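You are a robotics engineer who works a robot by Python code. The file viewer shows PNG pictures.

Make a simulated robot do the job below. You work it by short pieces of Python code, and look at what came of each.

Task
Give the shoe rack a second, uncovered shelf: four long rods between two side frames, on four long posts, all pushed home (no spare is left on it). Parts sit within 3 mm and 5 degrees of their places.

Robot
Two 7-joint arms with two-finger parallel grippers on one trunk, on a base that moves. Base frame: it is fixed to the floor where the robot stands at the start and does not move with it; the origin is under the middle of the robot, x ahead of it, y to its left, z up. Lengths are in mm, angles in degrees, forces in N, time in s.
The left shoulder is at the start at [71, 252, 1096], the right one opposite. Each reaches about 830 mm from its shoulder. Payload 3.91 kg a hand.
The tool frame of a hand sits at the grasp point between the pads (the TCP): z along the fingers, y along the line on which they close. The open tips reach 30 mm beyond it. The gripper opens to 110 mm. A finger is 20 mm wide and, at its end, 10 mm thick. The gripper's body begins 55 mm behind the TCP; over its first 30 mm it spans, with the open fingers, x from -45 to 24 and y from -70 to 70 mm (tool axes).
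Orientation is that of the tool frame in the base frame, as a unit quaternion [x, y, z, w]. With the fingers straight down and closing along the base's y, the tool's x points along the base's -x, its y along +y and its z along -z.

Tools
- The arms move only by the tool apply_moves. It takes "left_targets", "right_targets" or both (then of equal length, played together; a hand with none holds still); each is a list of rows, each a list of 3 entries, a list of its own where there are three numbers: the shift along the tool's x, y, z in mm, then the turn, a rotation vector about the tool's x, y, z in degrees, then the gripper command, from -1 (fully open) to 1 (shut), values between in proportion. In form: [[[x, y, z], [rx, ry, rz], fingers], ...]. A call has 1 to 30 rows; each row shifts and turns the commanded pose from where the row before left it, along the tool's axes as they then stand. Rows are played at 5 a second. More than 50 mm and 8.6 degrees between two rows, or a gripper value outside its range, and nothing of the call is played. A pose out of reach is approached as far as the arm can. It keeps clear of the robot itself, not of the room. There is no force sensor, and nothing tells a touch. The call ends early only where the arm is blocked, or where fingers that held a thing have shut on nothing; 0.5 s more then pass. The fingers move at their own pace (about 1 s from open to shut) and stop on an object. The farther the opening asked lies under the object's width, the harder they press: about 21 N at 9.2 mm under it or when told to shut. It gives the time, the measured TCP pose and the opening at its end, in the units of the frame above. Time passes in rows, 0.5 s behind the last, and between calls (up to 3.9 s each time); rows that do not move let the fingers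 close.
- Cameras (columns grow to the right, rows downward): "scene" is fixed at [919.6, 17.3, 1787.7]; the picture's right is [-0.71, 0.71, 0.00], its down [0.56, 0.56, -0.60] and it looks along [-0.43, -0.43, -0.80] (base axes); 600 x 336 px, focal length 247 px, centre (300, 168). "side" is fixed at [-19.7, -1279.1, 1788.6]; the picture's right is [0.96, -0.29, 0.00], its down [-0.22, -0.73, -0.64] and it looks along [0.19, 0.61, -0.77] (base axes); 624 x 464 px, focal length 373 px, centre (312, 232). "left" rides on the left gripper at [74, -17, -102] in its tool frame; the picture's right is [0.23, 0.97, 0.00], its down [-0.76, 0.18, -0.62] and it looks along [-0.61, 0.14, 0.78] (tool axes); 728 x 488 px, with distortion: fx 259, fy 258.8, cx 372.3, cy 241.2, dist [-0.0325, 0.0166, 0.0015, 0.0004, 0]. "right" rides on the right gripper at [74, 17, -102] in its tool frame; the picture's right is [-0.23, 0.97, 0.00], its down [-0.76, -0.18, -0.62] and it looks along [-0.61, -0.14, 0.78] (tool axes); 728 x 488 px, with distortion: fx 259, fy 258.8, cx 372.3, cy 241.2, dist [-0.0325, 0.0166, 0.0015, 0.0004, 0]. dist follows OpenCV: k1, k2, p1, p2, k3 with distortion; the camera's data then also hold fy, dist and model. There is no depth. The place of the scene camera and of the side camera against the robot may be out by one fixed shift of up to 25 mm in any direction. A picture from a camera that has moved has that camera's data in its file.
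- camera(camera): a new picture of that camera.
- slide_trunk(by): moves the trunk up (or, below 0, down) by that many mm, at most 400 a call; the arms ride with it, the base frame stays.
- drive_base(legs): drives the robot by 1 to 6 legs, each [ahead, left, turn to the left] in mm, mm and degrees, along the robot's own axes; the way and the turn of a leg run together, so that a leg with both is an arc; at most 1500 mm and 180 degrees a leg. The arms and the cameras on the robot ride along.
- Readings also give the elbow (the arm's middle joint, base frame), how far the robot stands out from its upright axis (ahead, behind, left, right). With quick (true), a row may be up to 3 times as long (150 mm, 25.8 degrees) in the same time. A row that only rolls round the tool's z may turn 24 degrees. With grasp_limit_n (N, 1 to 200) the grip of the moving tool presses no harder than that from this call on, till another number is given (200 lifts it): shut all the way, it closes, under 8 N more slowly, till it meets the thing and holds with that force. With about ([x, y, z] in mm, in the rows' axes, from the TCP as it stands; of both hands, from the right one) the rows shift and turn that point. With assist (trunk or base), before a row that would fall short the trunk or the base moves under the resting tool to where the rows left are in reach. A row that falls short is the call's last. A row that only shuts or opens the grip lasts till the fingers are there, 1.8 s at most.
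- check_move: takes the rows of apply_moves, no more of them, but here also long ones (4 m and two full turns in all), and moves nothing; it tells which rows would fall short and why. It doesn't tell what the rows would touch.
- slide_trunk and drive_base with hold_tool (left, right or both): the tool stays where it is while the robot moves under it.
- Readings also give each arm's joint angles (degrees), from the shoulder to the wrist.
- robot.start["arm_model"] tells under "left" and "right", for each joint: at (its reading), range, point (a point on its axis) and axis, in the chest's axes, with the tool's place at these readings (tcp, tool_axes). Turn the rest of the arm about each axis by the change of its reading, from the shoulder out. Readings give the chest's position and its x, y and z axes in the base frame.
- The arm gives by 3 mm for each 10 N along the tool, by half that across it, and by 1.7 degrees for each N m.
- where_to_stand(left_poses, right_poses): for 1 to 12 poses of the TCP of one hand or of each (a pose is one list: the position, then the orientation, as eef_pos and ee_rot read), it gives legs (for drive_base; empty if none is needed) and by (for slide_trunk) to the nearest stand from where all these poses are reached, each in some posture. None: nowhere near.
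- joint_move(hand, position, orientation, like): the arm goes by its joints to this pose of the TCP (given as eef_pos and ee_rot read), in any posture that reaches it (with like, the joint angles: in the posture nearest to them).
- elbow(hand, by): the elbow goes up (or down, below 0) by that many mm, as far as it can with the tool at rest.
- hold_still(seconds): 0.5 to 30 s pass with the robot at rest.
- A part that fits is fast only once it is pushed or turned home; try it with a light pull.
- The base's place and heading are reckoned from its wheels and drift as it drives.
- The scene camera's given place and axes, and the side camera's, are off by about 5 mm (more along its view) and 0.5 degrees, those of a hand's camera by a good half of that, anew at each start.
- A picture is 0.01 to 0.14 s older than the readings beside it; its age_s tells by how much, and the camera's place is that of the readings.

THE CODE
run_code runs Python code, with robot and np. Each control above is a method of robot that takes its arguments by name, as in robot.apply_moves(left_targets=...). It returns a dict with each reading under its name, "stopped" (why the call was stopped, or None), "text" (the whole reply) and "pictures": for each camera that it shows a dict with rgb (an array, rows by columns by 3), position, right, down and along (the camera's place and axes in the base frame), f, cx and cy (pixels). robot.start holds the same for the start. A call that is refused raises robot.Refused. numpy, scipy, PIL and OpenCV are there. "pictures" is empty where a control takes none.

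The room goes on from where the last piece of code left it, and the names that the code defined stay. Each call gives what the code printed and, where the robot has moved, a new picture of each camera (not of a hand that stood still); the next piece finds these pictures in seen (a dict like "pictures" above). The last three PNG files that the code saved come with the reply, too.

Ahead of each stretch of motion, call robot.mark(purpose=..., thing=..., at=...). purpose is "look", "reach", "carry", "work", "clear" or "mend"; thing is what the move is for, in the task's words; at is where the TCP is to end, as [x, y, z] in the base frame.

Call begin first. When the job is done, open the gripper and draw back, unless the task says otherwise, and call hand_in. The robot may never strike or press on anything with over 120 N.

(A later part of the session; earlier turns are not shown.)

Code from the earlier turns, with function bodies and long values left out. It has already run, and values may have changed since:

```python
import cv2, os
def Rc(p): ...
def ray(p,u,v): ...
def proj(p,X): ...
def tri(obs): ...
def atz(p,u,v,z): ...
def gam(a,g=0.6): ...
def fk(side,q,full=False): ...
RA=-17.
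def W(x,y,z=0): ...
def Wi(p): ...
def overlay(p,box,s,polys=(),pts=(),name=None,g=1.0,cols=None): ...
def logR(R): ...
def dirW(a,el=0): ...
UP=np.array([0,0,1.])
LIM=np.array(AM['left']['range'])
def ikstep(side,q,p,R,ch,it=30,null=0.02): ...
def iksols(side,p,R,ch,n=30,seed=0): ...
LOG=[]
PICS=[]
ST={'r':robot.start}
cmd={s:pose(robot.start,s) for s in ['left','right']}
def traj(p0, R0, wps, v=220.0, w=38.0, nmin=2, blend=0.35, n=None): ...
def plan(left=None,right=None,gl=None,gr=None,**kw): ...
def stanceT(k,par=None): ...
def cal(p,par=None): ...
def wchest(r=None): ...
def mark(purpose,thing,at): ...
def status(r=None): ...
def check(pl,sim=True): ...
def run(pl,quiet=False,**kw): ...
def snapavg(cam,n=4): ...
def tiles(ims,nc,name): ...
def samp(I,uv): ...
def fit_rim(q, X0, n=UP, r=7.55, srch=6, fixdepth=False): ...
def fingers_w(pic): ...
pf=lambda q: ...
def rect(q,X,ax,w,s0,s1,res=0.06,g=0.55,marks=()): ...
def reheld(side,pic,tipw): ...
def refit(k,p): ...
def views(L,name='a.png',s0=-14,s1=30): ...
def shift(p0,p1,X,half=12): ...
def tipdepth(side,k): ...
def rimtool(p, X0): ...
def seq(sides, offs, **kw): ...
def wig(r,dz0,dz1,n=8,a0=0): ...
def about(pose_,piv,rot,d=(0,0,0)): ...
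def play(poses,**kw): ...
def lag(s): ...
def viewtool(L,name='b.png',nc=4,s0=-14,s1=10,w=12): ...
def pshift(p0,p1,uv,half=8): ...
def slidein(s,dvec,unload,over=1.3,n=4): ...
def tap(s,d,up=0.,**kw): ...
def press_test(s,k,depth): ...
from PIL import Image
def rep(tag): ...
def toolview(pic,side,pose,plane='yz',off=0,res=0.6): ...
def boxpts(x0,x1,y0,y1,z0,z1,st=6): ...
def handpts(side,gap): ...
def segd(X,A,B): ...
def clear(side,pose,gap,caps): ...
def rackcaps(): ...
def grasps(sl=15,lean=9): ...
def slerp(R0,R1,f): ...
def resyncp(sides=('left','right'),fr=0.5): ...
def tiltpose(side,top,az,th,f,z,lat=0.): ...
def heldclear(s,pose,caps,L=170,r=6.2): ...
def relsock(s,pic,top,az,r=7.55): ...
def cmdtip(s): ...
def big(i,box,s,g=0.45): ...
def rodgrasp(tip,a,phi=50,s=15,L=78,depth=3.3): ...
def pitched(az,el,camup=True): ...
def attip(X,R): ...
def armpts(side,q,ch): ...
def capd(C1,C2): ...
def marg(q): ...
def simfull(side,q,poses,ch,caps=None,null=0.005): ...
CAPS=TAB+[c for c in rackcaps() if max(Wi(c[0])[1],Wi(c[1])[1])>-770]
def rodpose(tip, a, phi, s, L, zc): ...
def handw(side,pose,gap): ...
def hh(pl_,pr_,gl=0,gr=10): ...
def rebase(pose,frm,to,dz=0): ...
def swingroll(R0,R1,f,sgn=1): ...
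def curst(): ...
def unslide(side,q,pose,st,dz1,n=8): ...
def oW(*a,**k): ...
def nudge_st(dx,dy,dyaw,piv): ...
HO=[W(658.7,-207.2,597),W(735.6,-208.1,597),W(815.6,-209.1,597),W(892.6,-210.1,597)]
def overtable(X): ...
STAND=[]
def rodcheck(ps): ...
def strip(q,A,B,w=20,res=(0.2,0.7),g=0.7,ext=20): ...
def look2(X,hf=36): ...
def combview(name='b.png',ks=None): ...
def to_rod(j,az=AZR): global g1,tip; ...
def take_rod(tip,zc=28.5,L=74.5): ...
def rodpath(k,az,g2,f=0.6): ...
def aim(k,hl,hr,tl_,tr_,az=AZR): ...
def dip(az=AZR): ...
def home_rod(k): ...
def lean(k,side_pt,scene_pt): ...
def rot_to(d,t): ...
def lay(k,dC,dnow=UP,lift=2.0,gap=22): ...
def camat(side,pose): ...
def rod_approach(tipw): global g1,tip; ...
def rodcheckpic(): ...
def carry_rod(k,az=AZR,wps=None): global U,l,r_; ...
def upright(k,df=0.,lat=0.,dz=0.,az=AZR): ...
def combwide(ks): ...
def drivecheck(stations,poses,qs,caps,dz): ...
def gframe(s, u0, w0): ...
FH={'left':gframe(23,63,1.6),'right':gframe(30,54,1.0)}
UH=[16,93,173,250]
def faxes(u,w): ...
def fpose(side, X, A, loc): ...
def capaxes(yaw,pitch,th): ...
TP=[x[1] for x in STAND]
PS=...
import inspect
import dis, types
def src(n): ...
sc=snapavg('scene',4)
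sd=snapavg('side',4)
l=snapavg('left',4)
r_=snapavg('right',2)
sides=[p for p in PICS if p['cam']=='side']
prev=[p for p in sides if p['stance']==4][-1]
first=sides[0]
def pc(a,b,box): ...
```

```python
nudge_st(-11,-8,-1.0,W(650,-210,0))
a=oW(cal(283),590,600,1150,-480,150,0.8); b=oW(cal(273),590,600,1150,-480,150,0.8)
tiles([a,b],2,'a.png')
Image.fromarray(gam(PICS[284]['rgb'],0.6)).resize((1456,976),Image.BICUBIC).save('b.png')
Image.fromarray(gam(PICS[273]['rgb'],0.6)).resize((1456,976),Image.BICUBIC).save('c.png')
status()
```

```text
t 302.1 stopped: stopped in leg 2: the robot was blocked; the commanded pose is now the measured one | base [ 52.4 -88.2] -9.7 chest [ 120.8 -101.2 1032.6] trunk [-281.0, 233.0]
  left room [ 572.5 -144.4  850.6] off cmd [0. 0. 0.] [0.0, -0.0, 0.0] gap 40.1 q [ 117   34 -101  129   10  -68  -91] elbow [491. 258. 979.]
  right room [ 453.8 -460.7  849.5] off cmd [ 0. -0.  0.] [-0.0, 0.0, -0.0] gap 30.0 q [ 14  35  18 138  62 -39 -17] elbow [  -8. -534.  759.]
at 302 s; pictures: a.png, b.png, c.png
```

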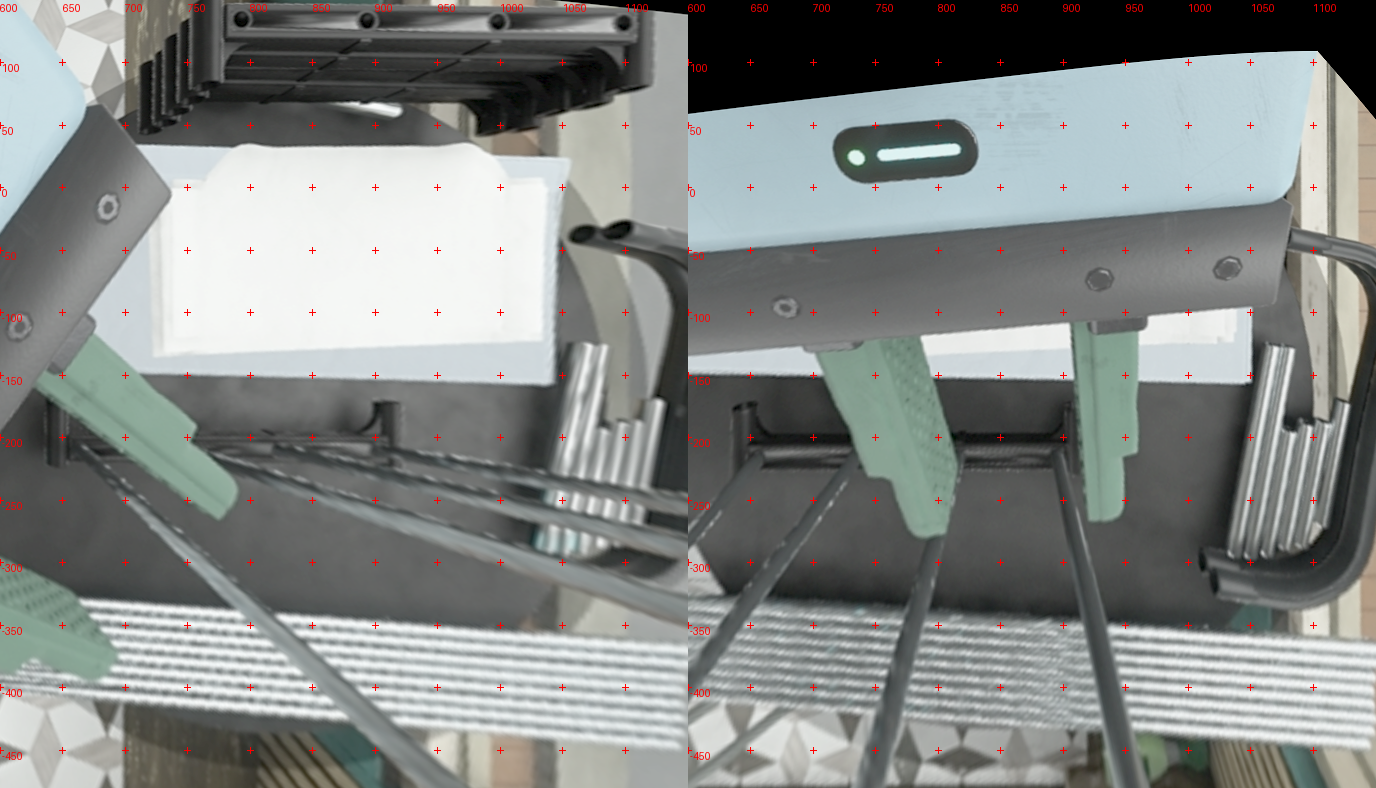

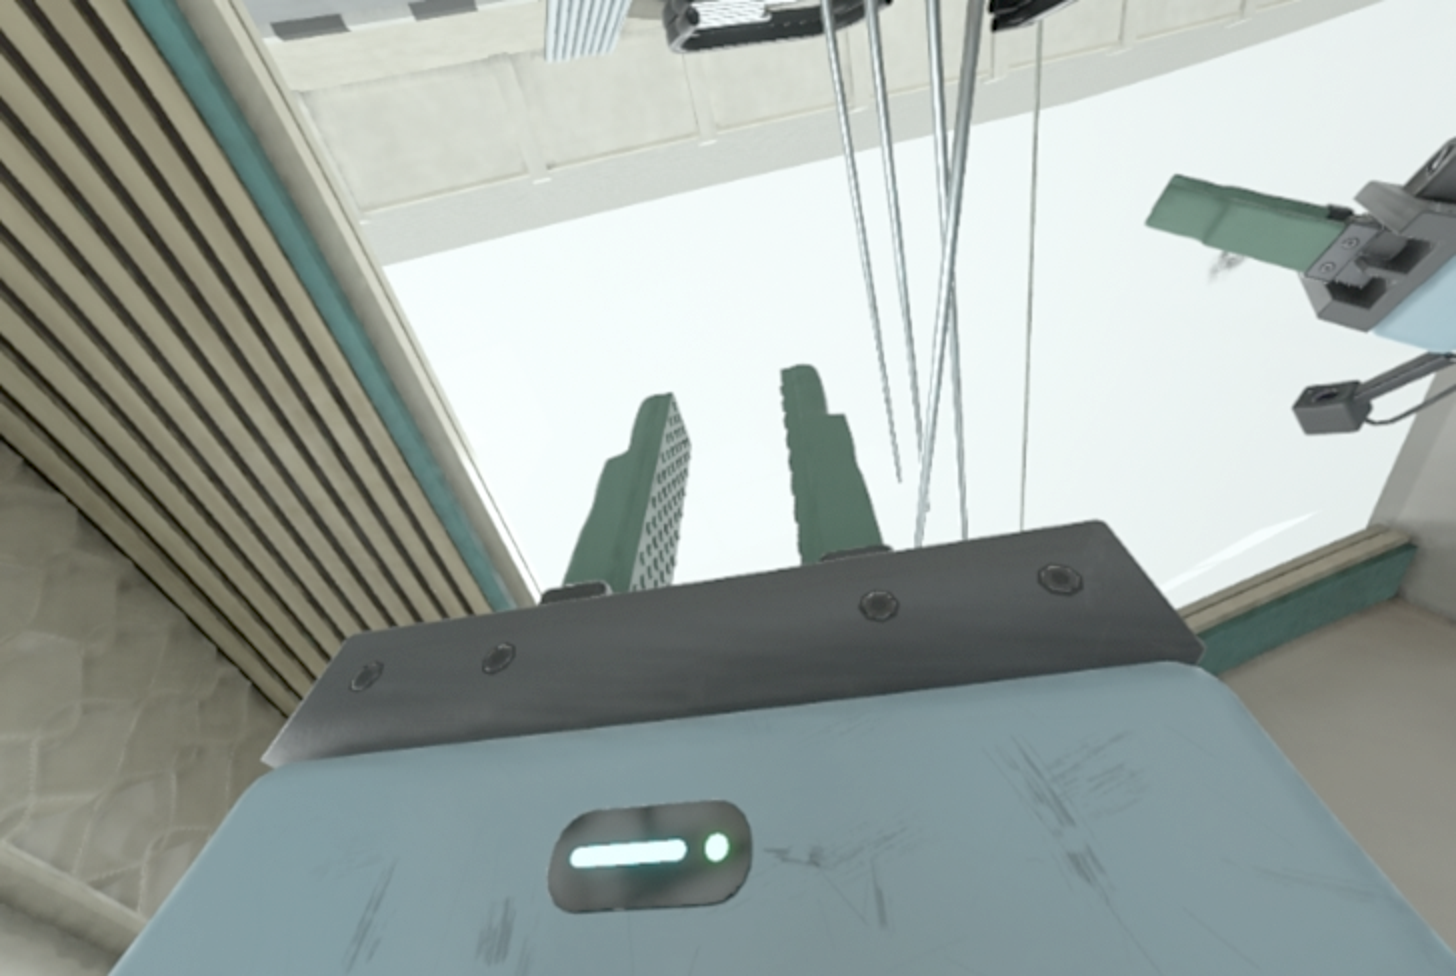

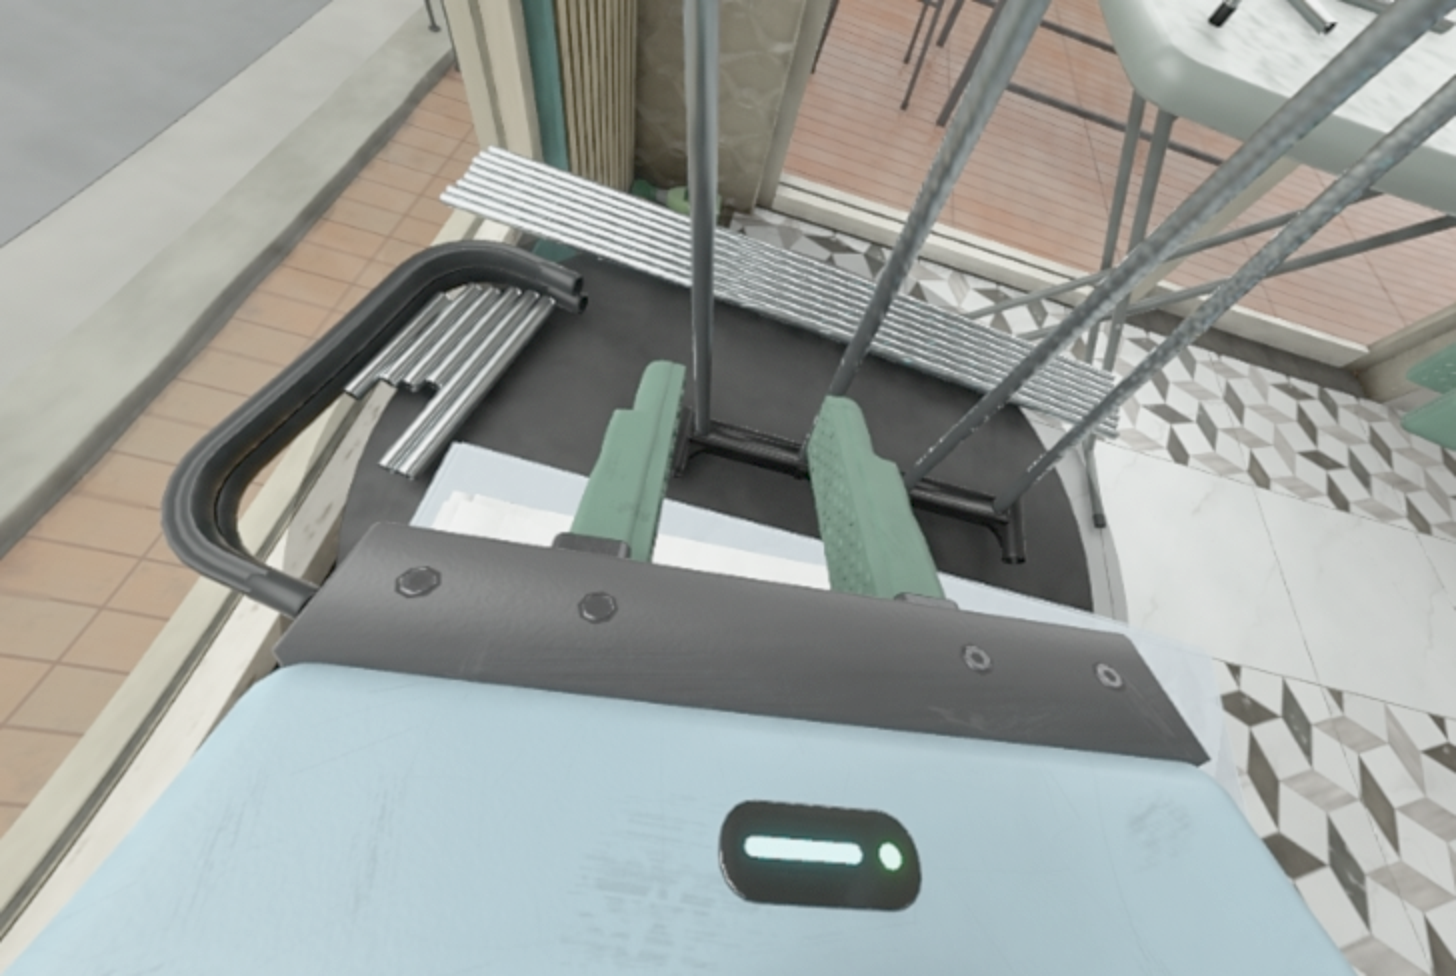

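```python
big(283,(0,70,180,330),5,0.45).save('a.png')
big(281,(235,255,335,330),12,0.45).save('b.png')
big(282,(380,155,470,200),12,0.45).save('c.png')
print(FH, UH); print([Wi(x) for x in HO],[Wi(x) for x in TP]); print(PS.keys() if isinstance(PS,dict) else len(PS))
```

```text
{'left': (array([-26.1,   0. , -27.4]), array([[ 0.4,  0. ,  0.9],
       [ 0. , -1. ,  0. ],
       [ 0.9,  0. , -0.4]])), 'right': (array([-27.9,   0. , -16.3]), array([[ 0.5,  0. ,  0.9],
       [ 0. , -1. ,  0. ],
       [ 0.9,  0. , -0.5]]))} [16, 93, 173, 250]
[array([ 661. , -212.1,  597. ]), array([ 737.4, -210.6,  597. ]), array([ 814.7, -209.3,  597. ]), array([ 891.5, -210.2,  597. ])] [array([ 730.2, -258.8, 1208.4]), array([ 800.7, -141.1, 1206.9]), array([ 879.9, -143. , 1207.1]), array([ 964.3, -134.2, 1205.1])]
dict_keys(['stack', 'cap0', 'cap3', 'capP', 'cam', 'F1'])
at 302 s; pictures: a.png, b.png, c.png
```

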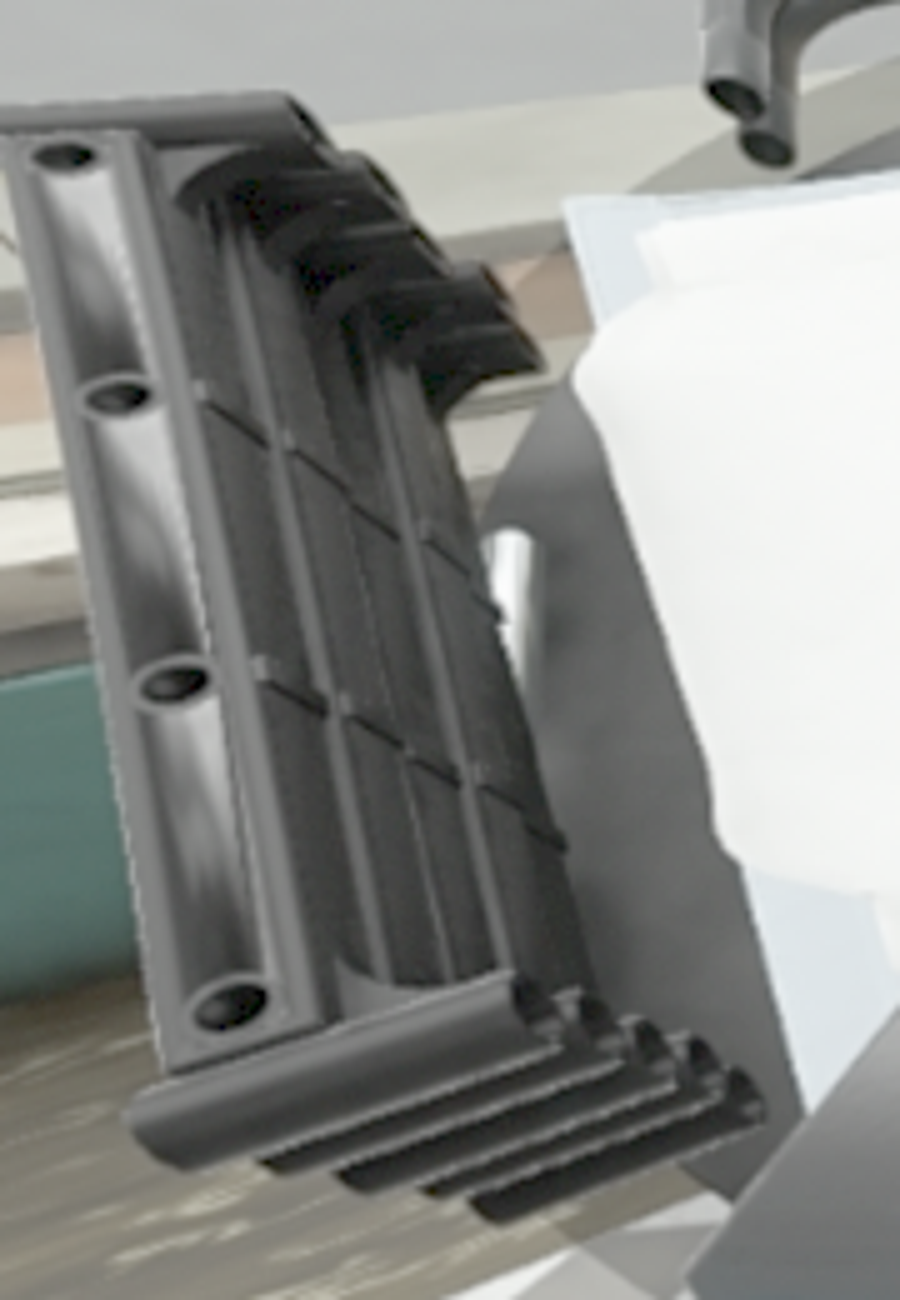

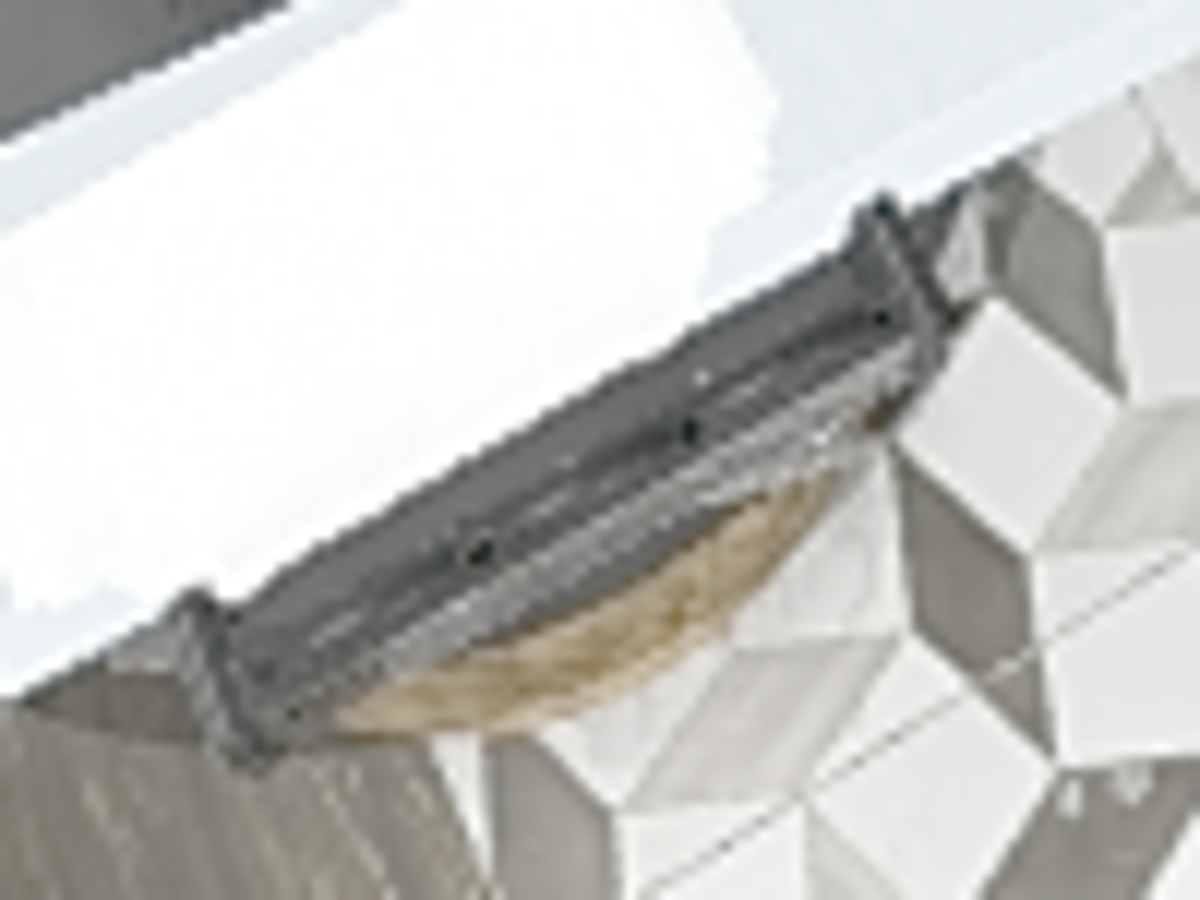

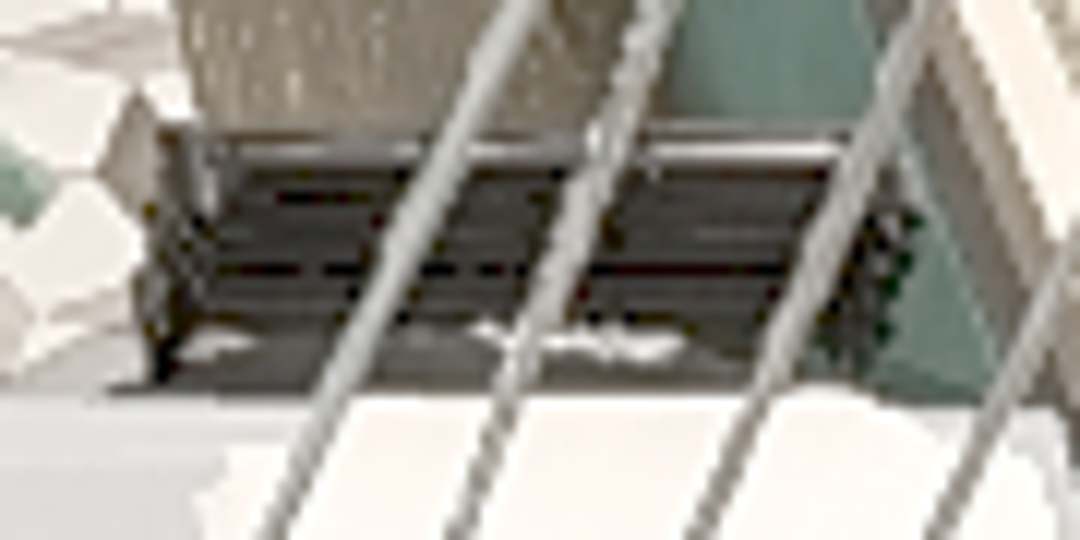

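```python
q=cal(283); qs=cal(281)
hl=[(45.5,270.7),(34.5,206.3),(23.1,148.9),(12.5,100.7)]; hs=[(308.0,280.75),(291.9,290.3),(274.4,300.5),(256.8,310.5)]
for a,b in zip(hl,hs):
    X,e=tri([(q,*a),(qs,*b)]); print(Wi(X),e,'| left at 667',Wi(atz(q,*a,667)),'scene at 667',Wi(atz(qs,*b,667)))
ims=[overlay(cal(283),(200,0,460,280),3.5,[np.linspace(HO[k],TP[k],40)[:22] for k in range(4)],g=0.6),overlay(cal(284),(330,0,590,280),3.5,[np.linspace(HO[k],TP[k],40) for k in range(4)],g=1.5)]
tiles(ims,2,'a.png')
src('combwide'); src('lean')
```

```text
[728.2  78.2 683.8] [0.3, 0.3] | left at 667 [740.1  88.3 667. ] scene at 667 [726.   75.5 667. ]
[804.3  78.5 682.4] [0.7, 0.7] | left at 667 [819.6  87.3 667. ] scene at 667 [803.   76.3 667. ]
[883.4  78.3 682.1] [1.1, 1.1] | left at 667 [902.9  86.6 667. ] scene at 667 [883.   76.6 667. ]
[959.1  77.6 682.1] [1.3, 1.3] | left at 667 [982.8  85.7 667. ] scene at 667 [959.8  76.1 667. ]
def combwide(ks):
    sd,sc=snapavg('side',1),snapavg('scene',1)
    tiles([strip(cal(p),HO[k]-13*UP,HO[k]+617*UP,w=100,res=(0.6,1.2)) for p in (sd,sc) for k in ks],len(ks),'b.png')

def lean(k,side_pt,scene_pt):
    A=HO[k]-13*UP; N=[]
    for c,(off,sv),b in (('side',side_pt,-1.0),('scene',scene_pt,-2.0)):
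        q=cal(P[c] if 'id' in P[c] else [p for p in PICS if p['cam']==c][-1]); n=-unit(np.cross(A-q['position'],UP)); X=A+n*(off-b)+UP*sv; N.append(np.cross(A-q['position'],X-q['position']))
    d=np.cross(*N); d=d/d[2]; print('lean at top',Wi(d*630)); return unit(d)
at 302 s; pictures: a.png
```

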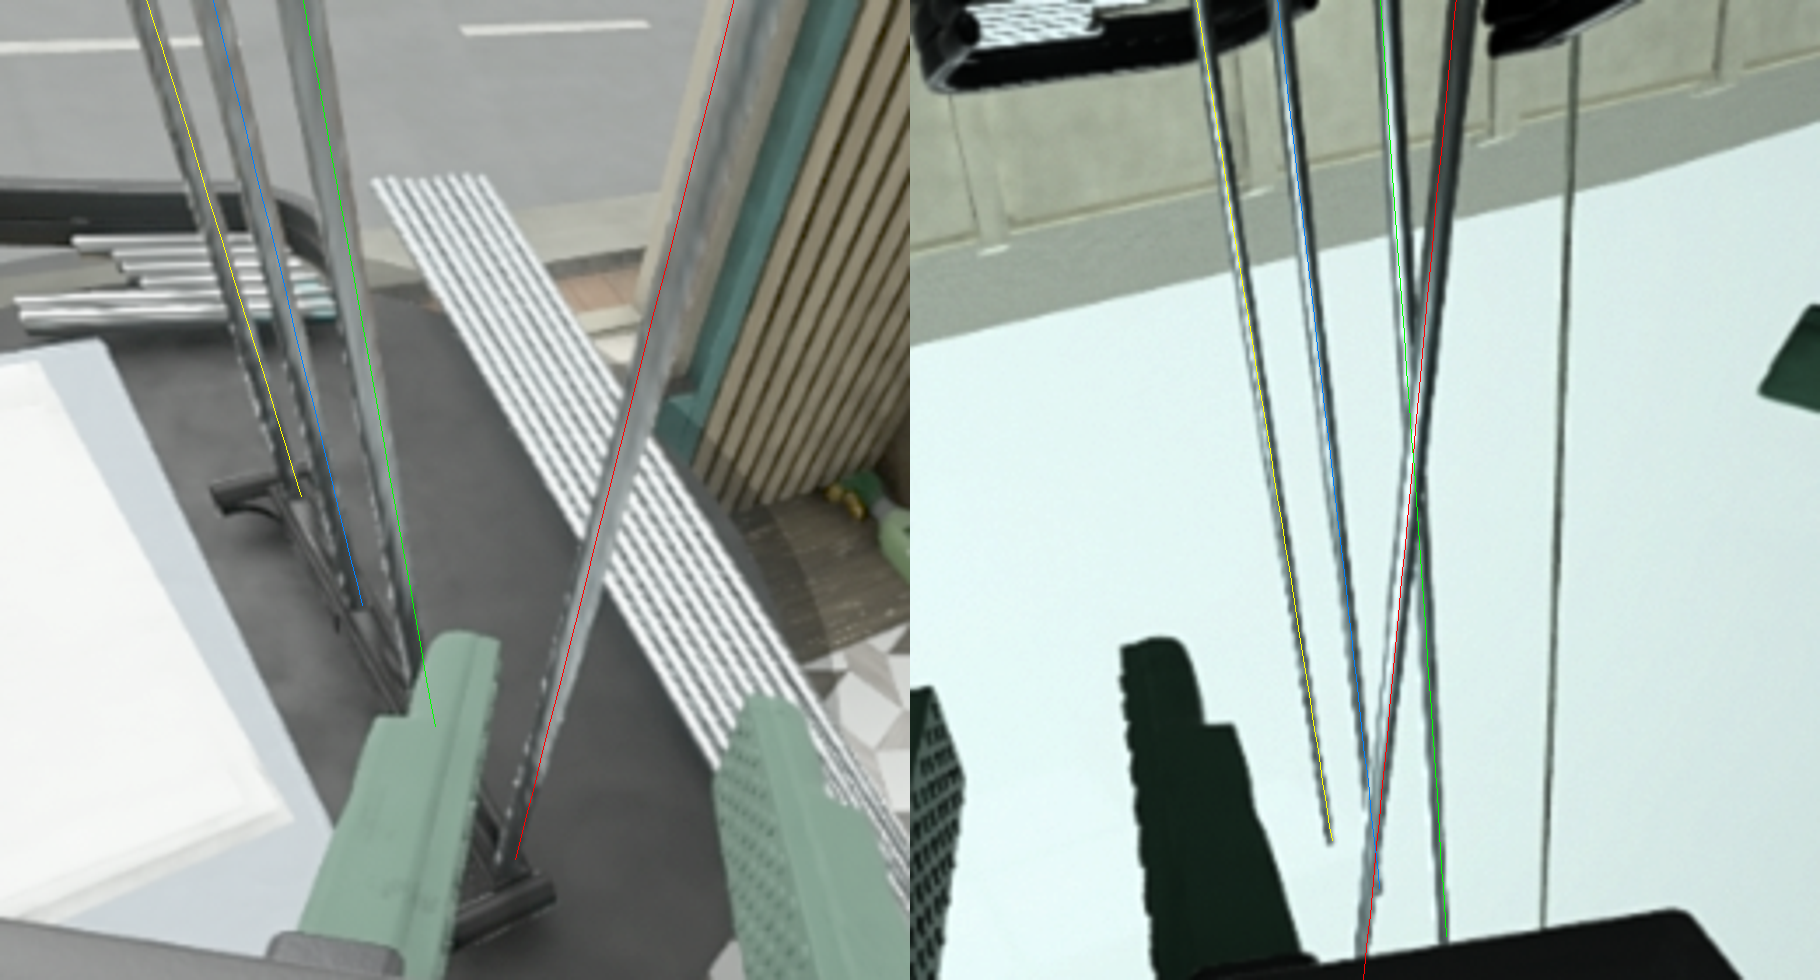

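```python
q=cal(283)
f=lambda x,y:(x/5-0.5,70+y/5-0.5)
for x,y in [(533,1005),(595,1020),(647,1043),(697,1065),(742,1095)]:
    o,d=ray(q,*f(x,y)); o_,d_=Wi(o),Wi(d*1000)/1000; t=(43-o_[1])/d_[1]; print(np.round(o_+t*d_,1))
print(Wi(q['position']))
im=oW(q,682,690,1000,20,120,0.2,0.45,10); im.save('a.png')
# earlier hand pictures that see the stack
c=[]
for p in PICS:
    if p['cam'] in ('left','right') and p['stance'] in (0,3,4,5):
        try: qq=cal(p)
        except Exception: continue
        X=W(730,70,660); Xc=(X-qq['position'])@Rc(qq)
        if Xc[2]>0:
            u,v=proj(qq,X)[0]
            if 0<u<728 and 0<v<330 and Xc[2]>0.5*np.linalg.norm(Xc): c.append((p['id'],p['cam'],p['stance'],round(u),round(v),np.round(Wi(qq['position'])).tolist()))
for x in c: print(x)
```

```text
[714.4  43.  673.6]
[718.  43. 654.]
[718.4  43.  636.3]
[718.9  43.  617.2]
[716.   43.  599.4]
[534.8 -92.5 963.7]
(1, 'right', 0, 524, 208, [387.0, -381.0, 1281.0])
(2, 'left', 0, 304, 186, [349.0, 70.0, 1319.0])
(277, 'left', 5, 79, 273, [535.0, -93.0, 964.0])
(283, 'left', 5, 79, 273, [535.0, -93.0, 964.0])
at 302 s; pictures: a.png
```

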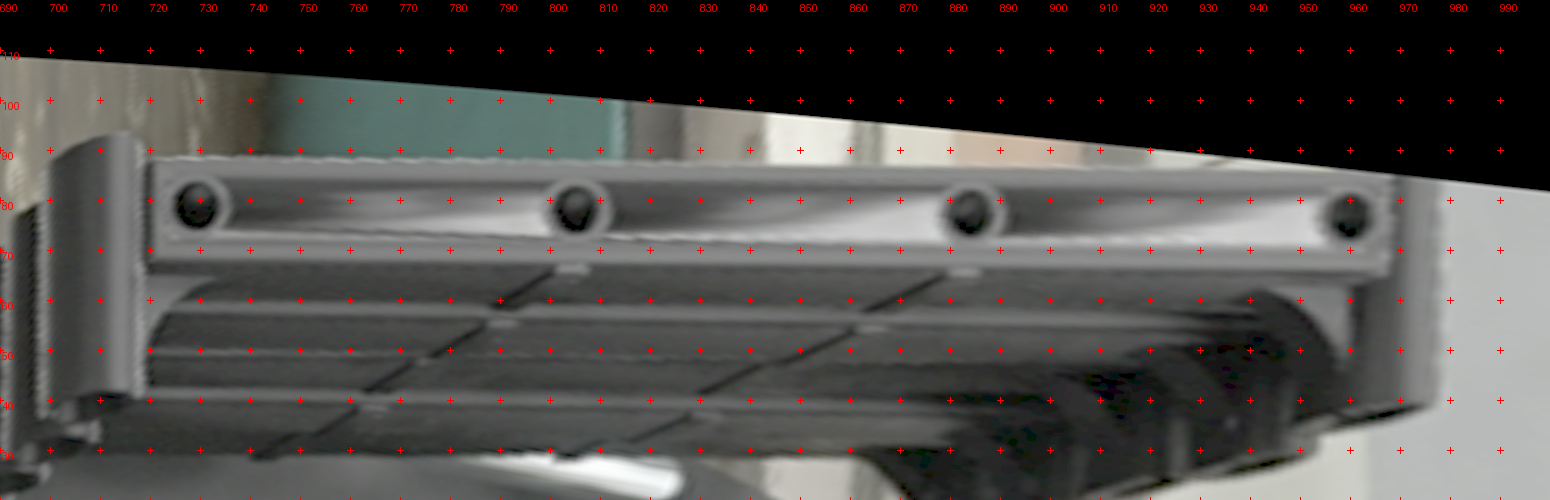

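```python
UH=[17.5,93.5,172.5,248.5]
H0=W(729,78.8,682.5); A2=faxes(dirW(-0.5),UP)
FH['left']=gframe(23,63,2.2)
GP=fpose('left',H0,A2,(UH[0],0,8.75)); print(Wi(GP[0]))
PRE=(GP[0]+W(-30,0,45),GP[1])
ch=wchest(); ql=np.array(ST['r']['left_joint angles'],float); qr=np.array(ST['r']['right_joint angles'],float)
print('LIM',LIM.T)
ps=traj(*cmd['left'],[PRE]); q1,i=simfull('left',ql,ps,ch,STAND); print('pre',np.round(q1),i,min(min(clear('left',p,40,STAND)) for p in ps))
ps=traj(*PRE,[GP]); q2,i=simfull('left',q1,ps,ch,STAND); print('grasp',np.round(q2),i)
for k,v in PS.items():
    print(k,v[0] if isinstance(v[0],str) else '',[np.round(Wi(x)).tolist() if np.shape(x)==(3,) else '' for x in v if not isinstance(x,(str,tuple))], [np.round(Wi(x[0])).tolist() for x in v if isinstance(x,tuple)])
C0=fpose('left',TP[0]+UP*50,capaxes(6,1.5,12),(UH[0],0,8.75)); C3=fpose('left',TP[3],capaxes(3,1.5,18),(UH[3],0,8.75)); CP=fpose('left',HO[0]+UP*605.4,capaxes(0.5,0,0),(UH[0],0,8.75))
for nm,P_ in [('C0',C0),('C3',C3),('CP',CP)]:
    so=iksols('left',*P_,ch,30); print(nm,np.round(Wi(P_[0])))
    for m,q_,el in so[:4]: print('   ',round(m),np.round(q_),np.round(Wi(el)))
```

```text
[746.9  78.6 687.7]
LIM [[ -66.  -23. -147.    2. -164. -115. -172.]
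 [ 170.  147.  147.  144.  164.  115.  172.]]
pre [ 104.   50. -102.  108.   -6.  -66.  -75.] {'m': 15, 'e': np.float64(0.0), 'c': 267, 's6': 66, 'dq': 5} 108.2
grasp [ 101.   45. -103.   96.  -10.  -60.  -71.] {'m': 42, 'e': np.float64(0.0), 'c': 270, 's6': 60, 'dq': 6}
stack left [] [[753.0, 80.0, 676.0]]
cap0 left [] [[750.0, -259.0, 1245.0]]
cap3 left [] [[752.0, -162.0, 1193.0]]
capP left [] [[680.0, -212.0, 1197.0]]
cam right [] [[760.0, -365.0, 1130.0]]
F1 right [] [[673.0, -212.0, 604.0]]
C0 [ 748. -258. 1254.]
    9 [140. -14. -84.  47. -13. -80.  95.] [ 460.  -14. 1109.]
    7 [133. -16. -69.  47. -28. -77.  88.] [ 463.  -22. 1079.]
    0 [ 154.  -16. -113.   47. -164.   79.  -71.] [ 435.  -18. 1163.]
    0 [ 154.  -16. -112.   47. -164.   79.  -71.] [ 435.  -18. 1163.]
C3 [ 752. -147. 1195.]
    30 [123.   8. -70.  81. -28. -85.  91.] [ 511.  106. 1022.]
    28 [127.   9. -76.  81. -23. -87.  95.] [ 511.  112. 1042.]
    15 [102.  -8. -36.  81. -54. -66.  69.] [474.  27. 916.]
    6 [  97.  -17.  -25.   82.  117.   57. -118.] [448. -11. 897.]
CP [ 679. -212. 1197.]
    25 [126.   4. -74.  90. -22. -90.  73.] [ 507.   83. 1038.]
    21 [138.   6. -88.  90. -10. -94.  85.] [ 501.   94. 1099.]
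    0 [ 162.    1. -116.   90. -164.   92.  -69.] [ 444.   76. 1213.]
    0 [ 162.    1. -116.   90. -164.   92.  -69.] [ 445.   76. 1212.]
at 302 s; pictures: none, as the robot has not moved
```

```python
print(ST['r']['text'])
for k in range(6):
    Ls=[LOG[p['log']] for p in PICS if p['stance']==k]
    if Ls:
        L=Ls[-1]; t,Rs=stanceT(k); b=L['robot x, y, heading']; print(k,np.round(Wi(t+Rs@np.array([b[0],b[1],0]))),round(b[2]+logR(Rs)[2]-RA,1),L['trunk travel left (down, up)'],[v for kk,v in L.items() if 'stands' in kk or 'ahead' in kk])
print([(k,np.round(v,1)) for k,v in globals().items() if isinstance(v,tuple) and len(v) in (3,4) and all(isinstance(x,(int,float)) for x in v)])
print([(np.round(Wi(a)),np.round(Wi(b)),r) for a,b,r in CAPS])
```

```text
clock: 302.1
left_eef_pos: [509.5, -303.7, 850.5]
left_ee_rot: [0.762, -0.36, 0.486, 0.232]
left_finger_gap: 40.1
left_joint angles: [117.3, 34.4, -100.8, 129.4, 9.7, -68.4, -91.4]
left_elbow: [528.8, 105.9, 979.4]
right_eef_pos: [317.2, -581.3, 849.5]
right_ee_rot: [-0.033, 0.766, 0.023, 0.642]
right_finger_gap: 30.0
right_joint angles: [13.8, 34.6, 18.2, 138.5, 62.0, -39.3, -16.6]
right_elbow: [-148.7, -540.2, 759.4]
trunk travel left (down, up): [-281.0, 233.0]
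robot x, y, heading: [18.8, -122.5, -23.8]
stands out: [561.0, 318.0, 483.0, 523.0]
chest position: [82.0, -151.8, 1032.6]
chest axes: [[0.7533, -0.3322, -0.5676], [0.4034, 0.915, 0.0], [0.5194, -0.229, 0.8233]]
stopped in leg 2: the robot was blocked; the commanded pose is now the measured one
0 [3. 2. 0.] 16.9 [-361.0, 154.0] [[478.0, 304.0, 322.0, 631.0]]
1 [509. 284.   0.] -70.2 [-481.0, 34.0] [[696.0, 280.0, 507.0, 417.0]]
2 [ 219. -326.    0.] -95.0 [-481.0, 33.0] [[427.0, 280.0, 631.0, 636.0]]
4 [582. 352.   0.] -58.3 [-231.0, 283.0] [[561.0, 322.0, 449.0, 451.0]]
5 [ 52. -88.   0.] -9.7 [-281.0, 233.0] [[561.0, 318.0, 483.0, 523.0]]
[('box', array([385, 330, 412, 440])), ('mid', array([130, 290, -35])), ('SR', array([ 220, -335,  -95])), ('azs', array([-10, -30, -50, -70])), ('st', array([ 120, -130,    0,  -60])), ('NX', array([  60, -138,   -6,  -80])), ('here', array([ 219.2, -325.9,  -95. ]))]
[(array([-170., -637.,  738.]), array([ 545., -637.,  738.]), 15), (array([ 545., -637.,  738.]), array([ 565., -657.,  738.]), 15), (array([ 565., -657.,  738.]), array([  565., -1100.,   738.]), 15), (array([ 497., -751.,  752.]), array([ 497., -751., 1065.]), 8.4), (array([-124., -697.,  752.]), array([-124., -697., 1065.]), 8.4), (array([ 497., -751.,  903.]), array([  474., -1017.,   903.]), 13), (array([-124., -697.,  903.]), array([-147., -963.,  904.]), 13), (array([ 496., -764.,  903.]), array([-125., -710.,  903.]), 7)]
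at 302 s; pictures: none, as the robot has not moved
```

```python
RC=(W(700,-400,1120),pitched(25,20,False))
print(np.round(Wi(cmd['right'][1][:,2]*100)),np.round(Wi(cmd['right'][1][:,0]*100)))
for null in (0.0,0.005,0.03):
  for wp in ([RC],[(W(540,-380,880),pitched(10,5,False)),RC]):
    q_=qr.copy(); out=[]
    for p,R in traj(*cmd['right'],wp):
        q_,e,el=ikstep('right',q_,p,R,ch,null=null); out.append([*np.round(Wi(el)),round(capd(armpts('right',q_,ch),CAPS))])
    print(null,np.round(q_)); print(np.array(out).astype(int).T)
print(round(capd(armpts('right',qr,ch),CAPS)))
pos,Rt,pts,axs=fk('right',qr,True); print(np.round([Wi(ch[0]+ch[1]@x) for x in pts]))
```

```text
[ 93.  31. -18.] [-16.  -6. -98.]
0.0 [ 82.  20. -11.  99.  59. -33. -16.]
[[  14   56   98  140  180  217  252  284  313  326]
 [-538 -542 -544 -543 -538 -532 -524 -515 -506 -502]
 [ 755  749  748  750  757  767  781  799  820  832]
 [  31   25   24   25   30   39   51   66   85   95]]
0.0 [ 82.  18.  -9.  99.  59. -35. -18.]
[[  12   49   83  119  159  197  232  264  292  318  330]
 [-518 -478 -436 -420 -431 -445 -458 -469 -479 -487 -490]
 [ 743  715  698  695  703  717  735  757  783  812  828]
 [  45   74  108  123  118  113  109   99   95   97  102]]
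0.005 [ 83.  20. -11.  99.  59. -33. -16.]
[[  14   56   98  140  179  217  252  284  313  326]
 [-538 -542 -544 -543 -539 -532 -524 -515 -506 -502]
 [ 755  749  748  750  757  768  782  799  820  832]
 [  31   25   23   25   30   39   51   66   84   95]]
0.005 [ 82.  18.  -9.  99.  59. -35. -18.]
[[  12   49   83  119  159  196  232  263  292  318  330]
 [-518 -478 -436 -421 -431 -445 -458 -469 -479 -488 -491]
 [ 743  715  698  695  703  717  735  758  783  812  828]
 [  45   74  108  123  118  113  109   99   94   97  102]]
0.03 [ 83.  20. -11.  99.  59. -32. -15.]
[[  14   56   98  139  179  217  251  283  312  326]
 [-538 -543 -545 -543 -539 -533 -525 -517 -508 -504]
 [ 755  749  748  751  758  768  782  800  821  833]
 [  31   25   23   24   30   38   50   65   83   94]]
0.03 [ 82.  18.  -9.  99.  59. -34. -17.]
[[  12   48   83  119  158  196  231  263  291  317  328]
 [-518 -478 -437 -422 -433 -447 -460 -472 -482 -491 -494]
 [ 743  715  698  695  703  717  736  758  784  814  829]
 [  45   74  108  123  117  112  107   96   91   94   99]]
35
[[ 106. -283. 1021.]
 [  95. -352. 1021.]
 [  56. -403.  944.]
 [  -6. -535.  760.]
 [  93. -543.  786.]
 [ 277. -521.  883.]
 [ 328. -504.  873.]]
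at 302 s; pictures: none, as the robot has not moved
```

```python
RC=(W(765,-410,1125),pitched(35,20,False))
C0=fpose('left',TP[0],capaxes(-6,1.5,12),(UH[0],0,8.75)); print('hands apart',hh(C0,RC,21,30))
pl=plan(left=[(W(660,20,800),PRE[1]),PRE],right=[(W(540,-380,880),pitched(18,0,False)),RC])
for s,q_ in (('left',ql),('right',qr)):
    qq,i=simfull(s,q_,pl[s][0],ch,CAPS+STAND); print(s,np.round(qq),i,min(min(clear(s,p,40,STAND+CAPS)) for p in pl[s][0]))
ok=check(pl)
```

```text
hands apart 67
left [ 105.   50. -103.  108.   -6.  -67.  -74.] {'m': 14, 'e': np.float64(0.0), 'c': 269, 's6': 67, 'dq': 5} 109.8
right [ 94.  17. -11.  73.  93. -38. -50.] {'m': 6, 'e': np.float64(0.1), 'c': 41, 's6': 34, 'dq': 10} 107.1
   sim left 4 [626. -43. 819.] q [ 112.   43. -101.  127.    3.  -80.  -84.] err 0.0 elbow [467. 302. 958.]
   sim left 8 [678.  39. 778.] q [ 108.   48. -102.  118.   -1.  -79.  -78.] err 0.0 elbow [447. 329. 945.]
   sim left 11 [717.  79. 733.] q [ 105.   50. -103.  108.   -6.  -67.  -74.] err 0.0 elbow [436. 340. 935.]
   sim right 4 [ 584. -386.  927.] q [ 46.  21.  -3. 126.  46. -40. -11.] err 0.0 elbow [ 166. -486.  724.]
   sim right 8 [ 695. -401. 1049.] q [ 76.  23. -11.  99.  71. -34. -25.] err 0.0 elbow [ 296. -515.  810.]
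   sim right 11 [ 765. -410. 1125.] q [ 94.  17. -11.  73.  93. -38. -50.] err 0.0 elbow [ 366. -490.  884.]
check: 12 rows; every row is in reach
at 302 s; pictures: scene, side
```

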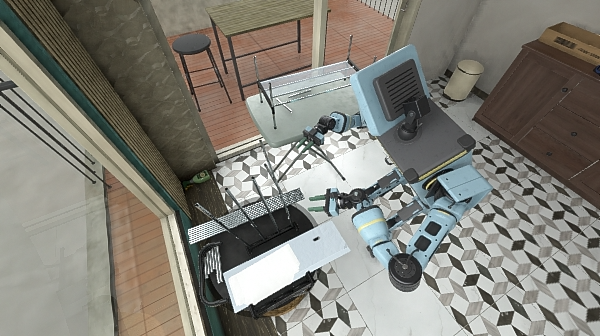

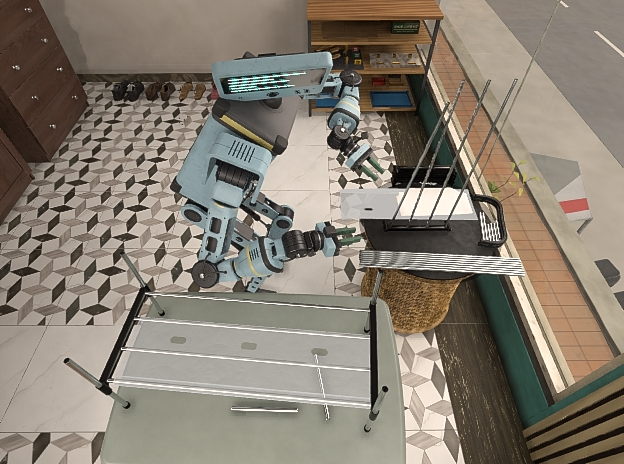

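```python
pl=plan(left=[(W(660,20,800),PRE[1]),PRE],right=[(W(560,-375,900),pitched(15,0,False)),RC])
qq,i=simfull('right',qr,pl['right'][0],ch,CAPS+STAND); print(i,min(min(clear('right',p,40,STAND+CAPS)) for p in pl['right'][0]))
assert check(pl,False)
mark('reach','side frame',GP[0]); run(pl)
l=snapavg('left'); r_=snapavg('right')
Image.fromarray(gam(l['rgb'],0.5)).resize((1456,976),Image.BICUBIC).save('a.png')
Image.fromarray(gam(r_['rgb'],1.0)).resize((1456,976),Image.BICUBIC).save('b.png')
```

```text
{'m': 6, 'e': np.float64(0.1), 'c': 41, 's6': 33, 'dq': 12} 104.9
check: 12 rows; every row is in reach
t 305.5 stopped: None | base [ 52.4 -88.2] -9.7 chest [ 120.8 -101.2 1032.7] trunk [-281.0, 233.0]
  left room [716.3  78.9 734. ] off cmd [-0.6  0.3  1.3] [0.17, -0.03, 0.01] gap 40.1 q [ 105   50 -103  108   -6  -67  -75] elbow [436. 345. 938.]
  right room [ 764.9 -411.6 1125.7] off cmd [-0.1 -1.6  0.7] [-0.1, -0.11, -0.01] gap 30.0 q [ 94  15  -8  73  91 -40 -50] elbow [ 370. -482.  881.]
pic left 285
pic right 286
at 306 s; pictures: scene, right, left, side, a.png, b.png
```

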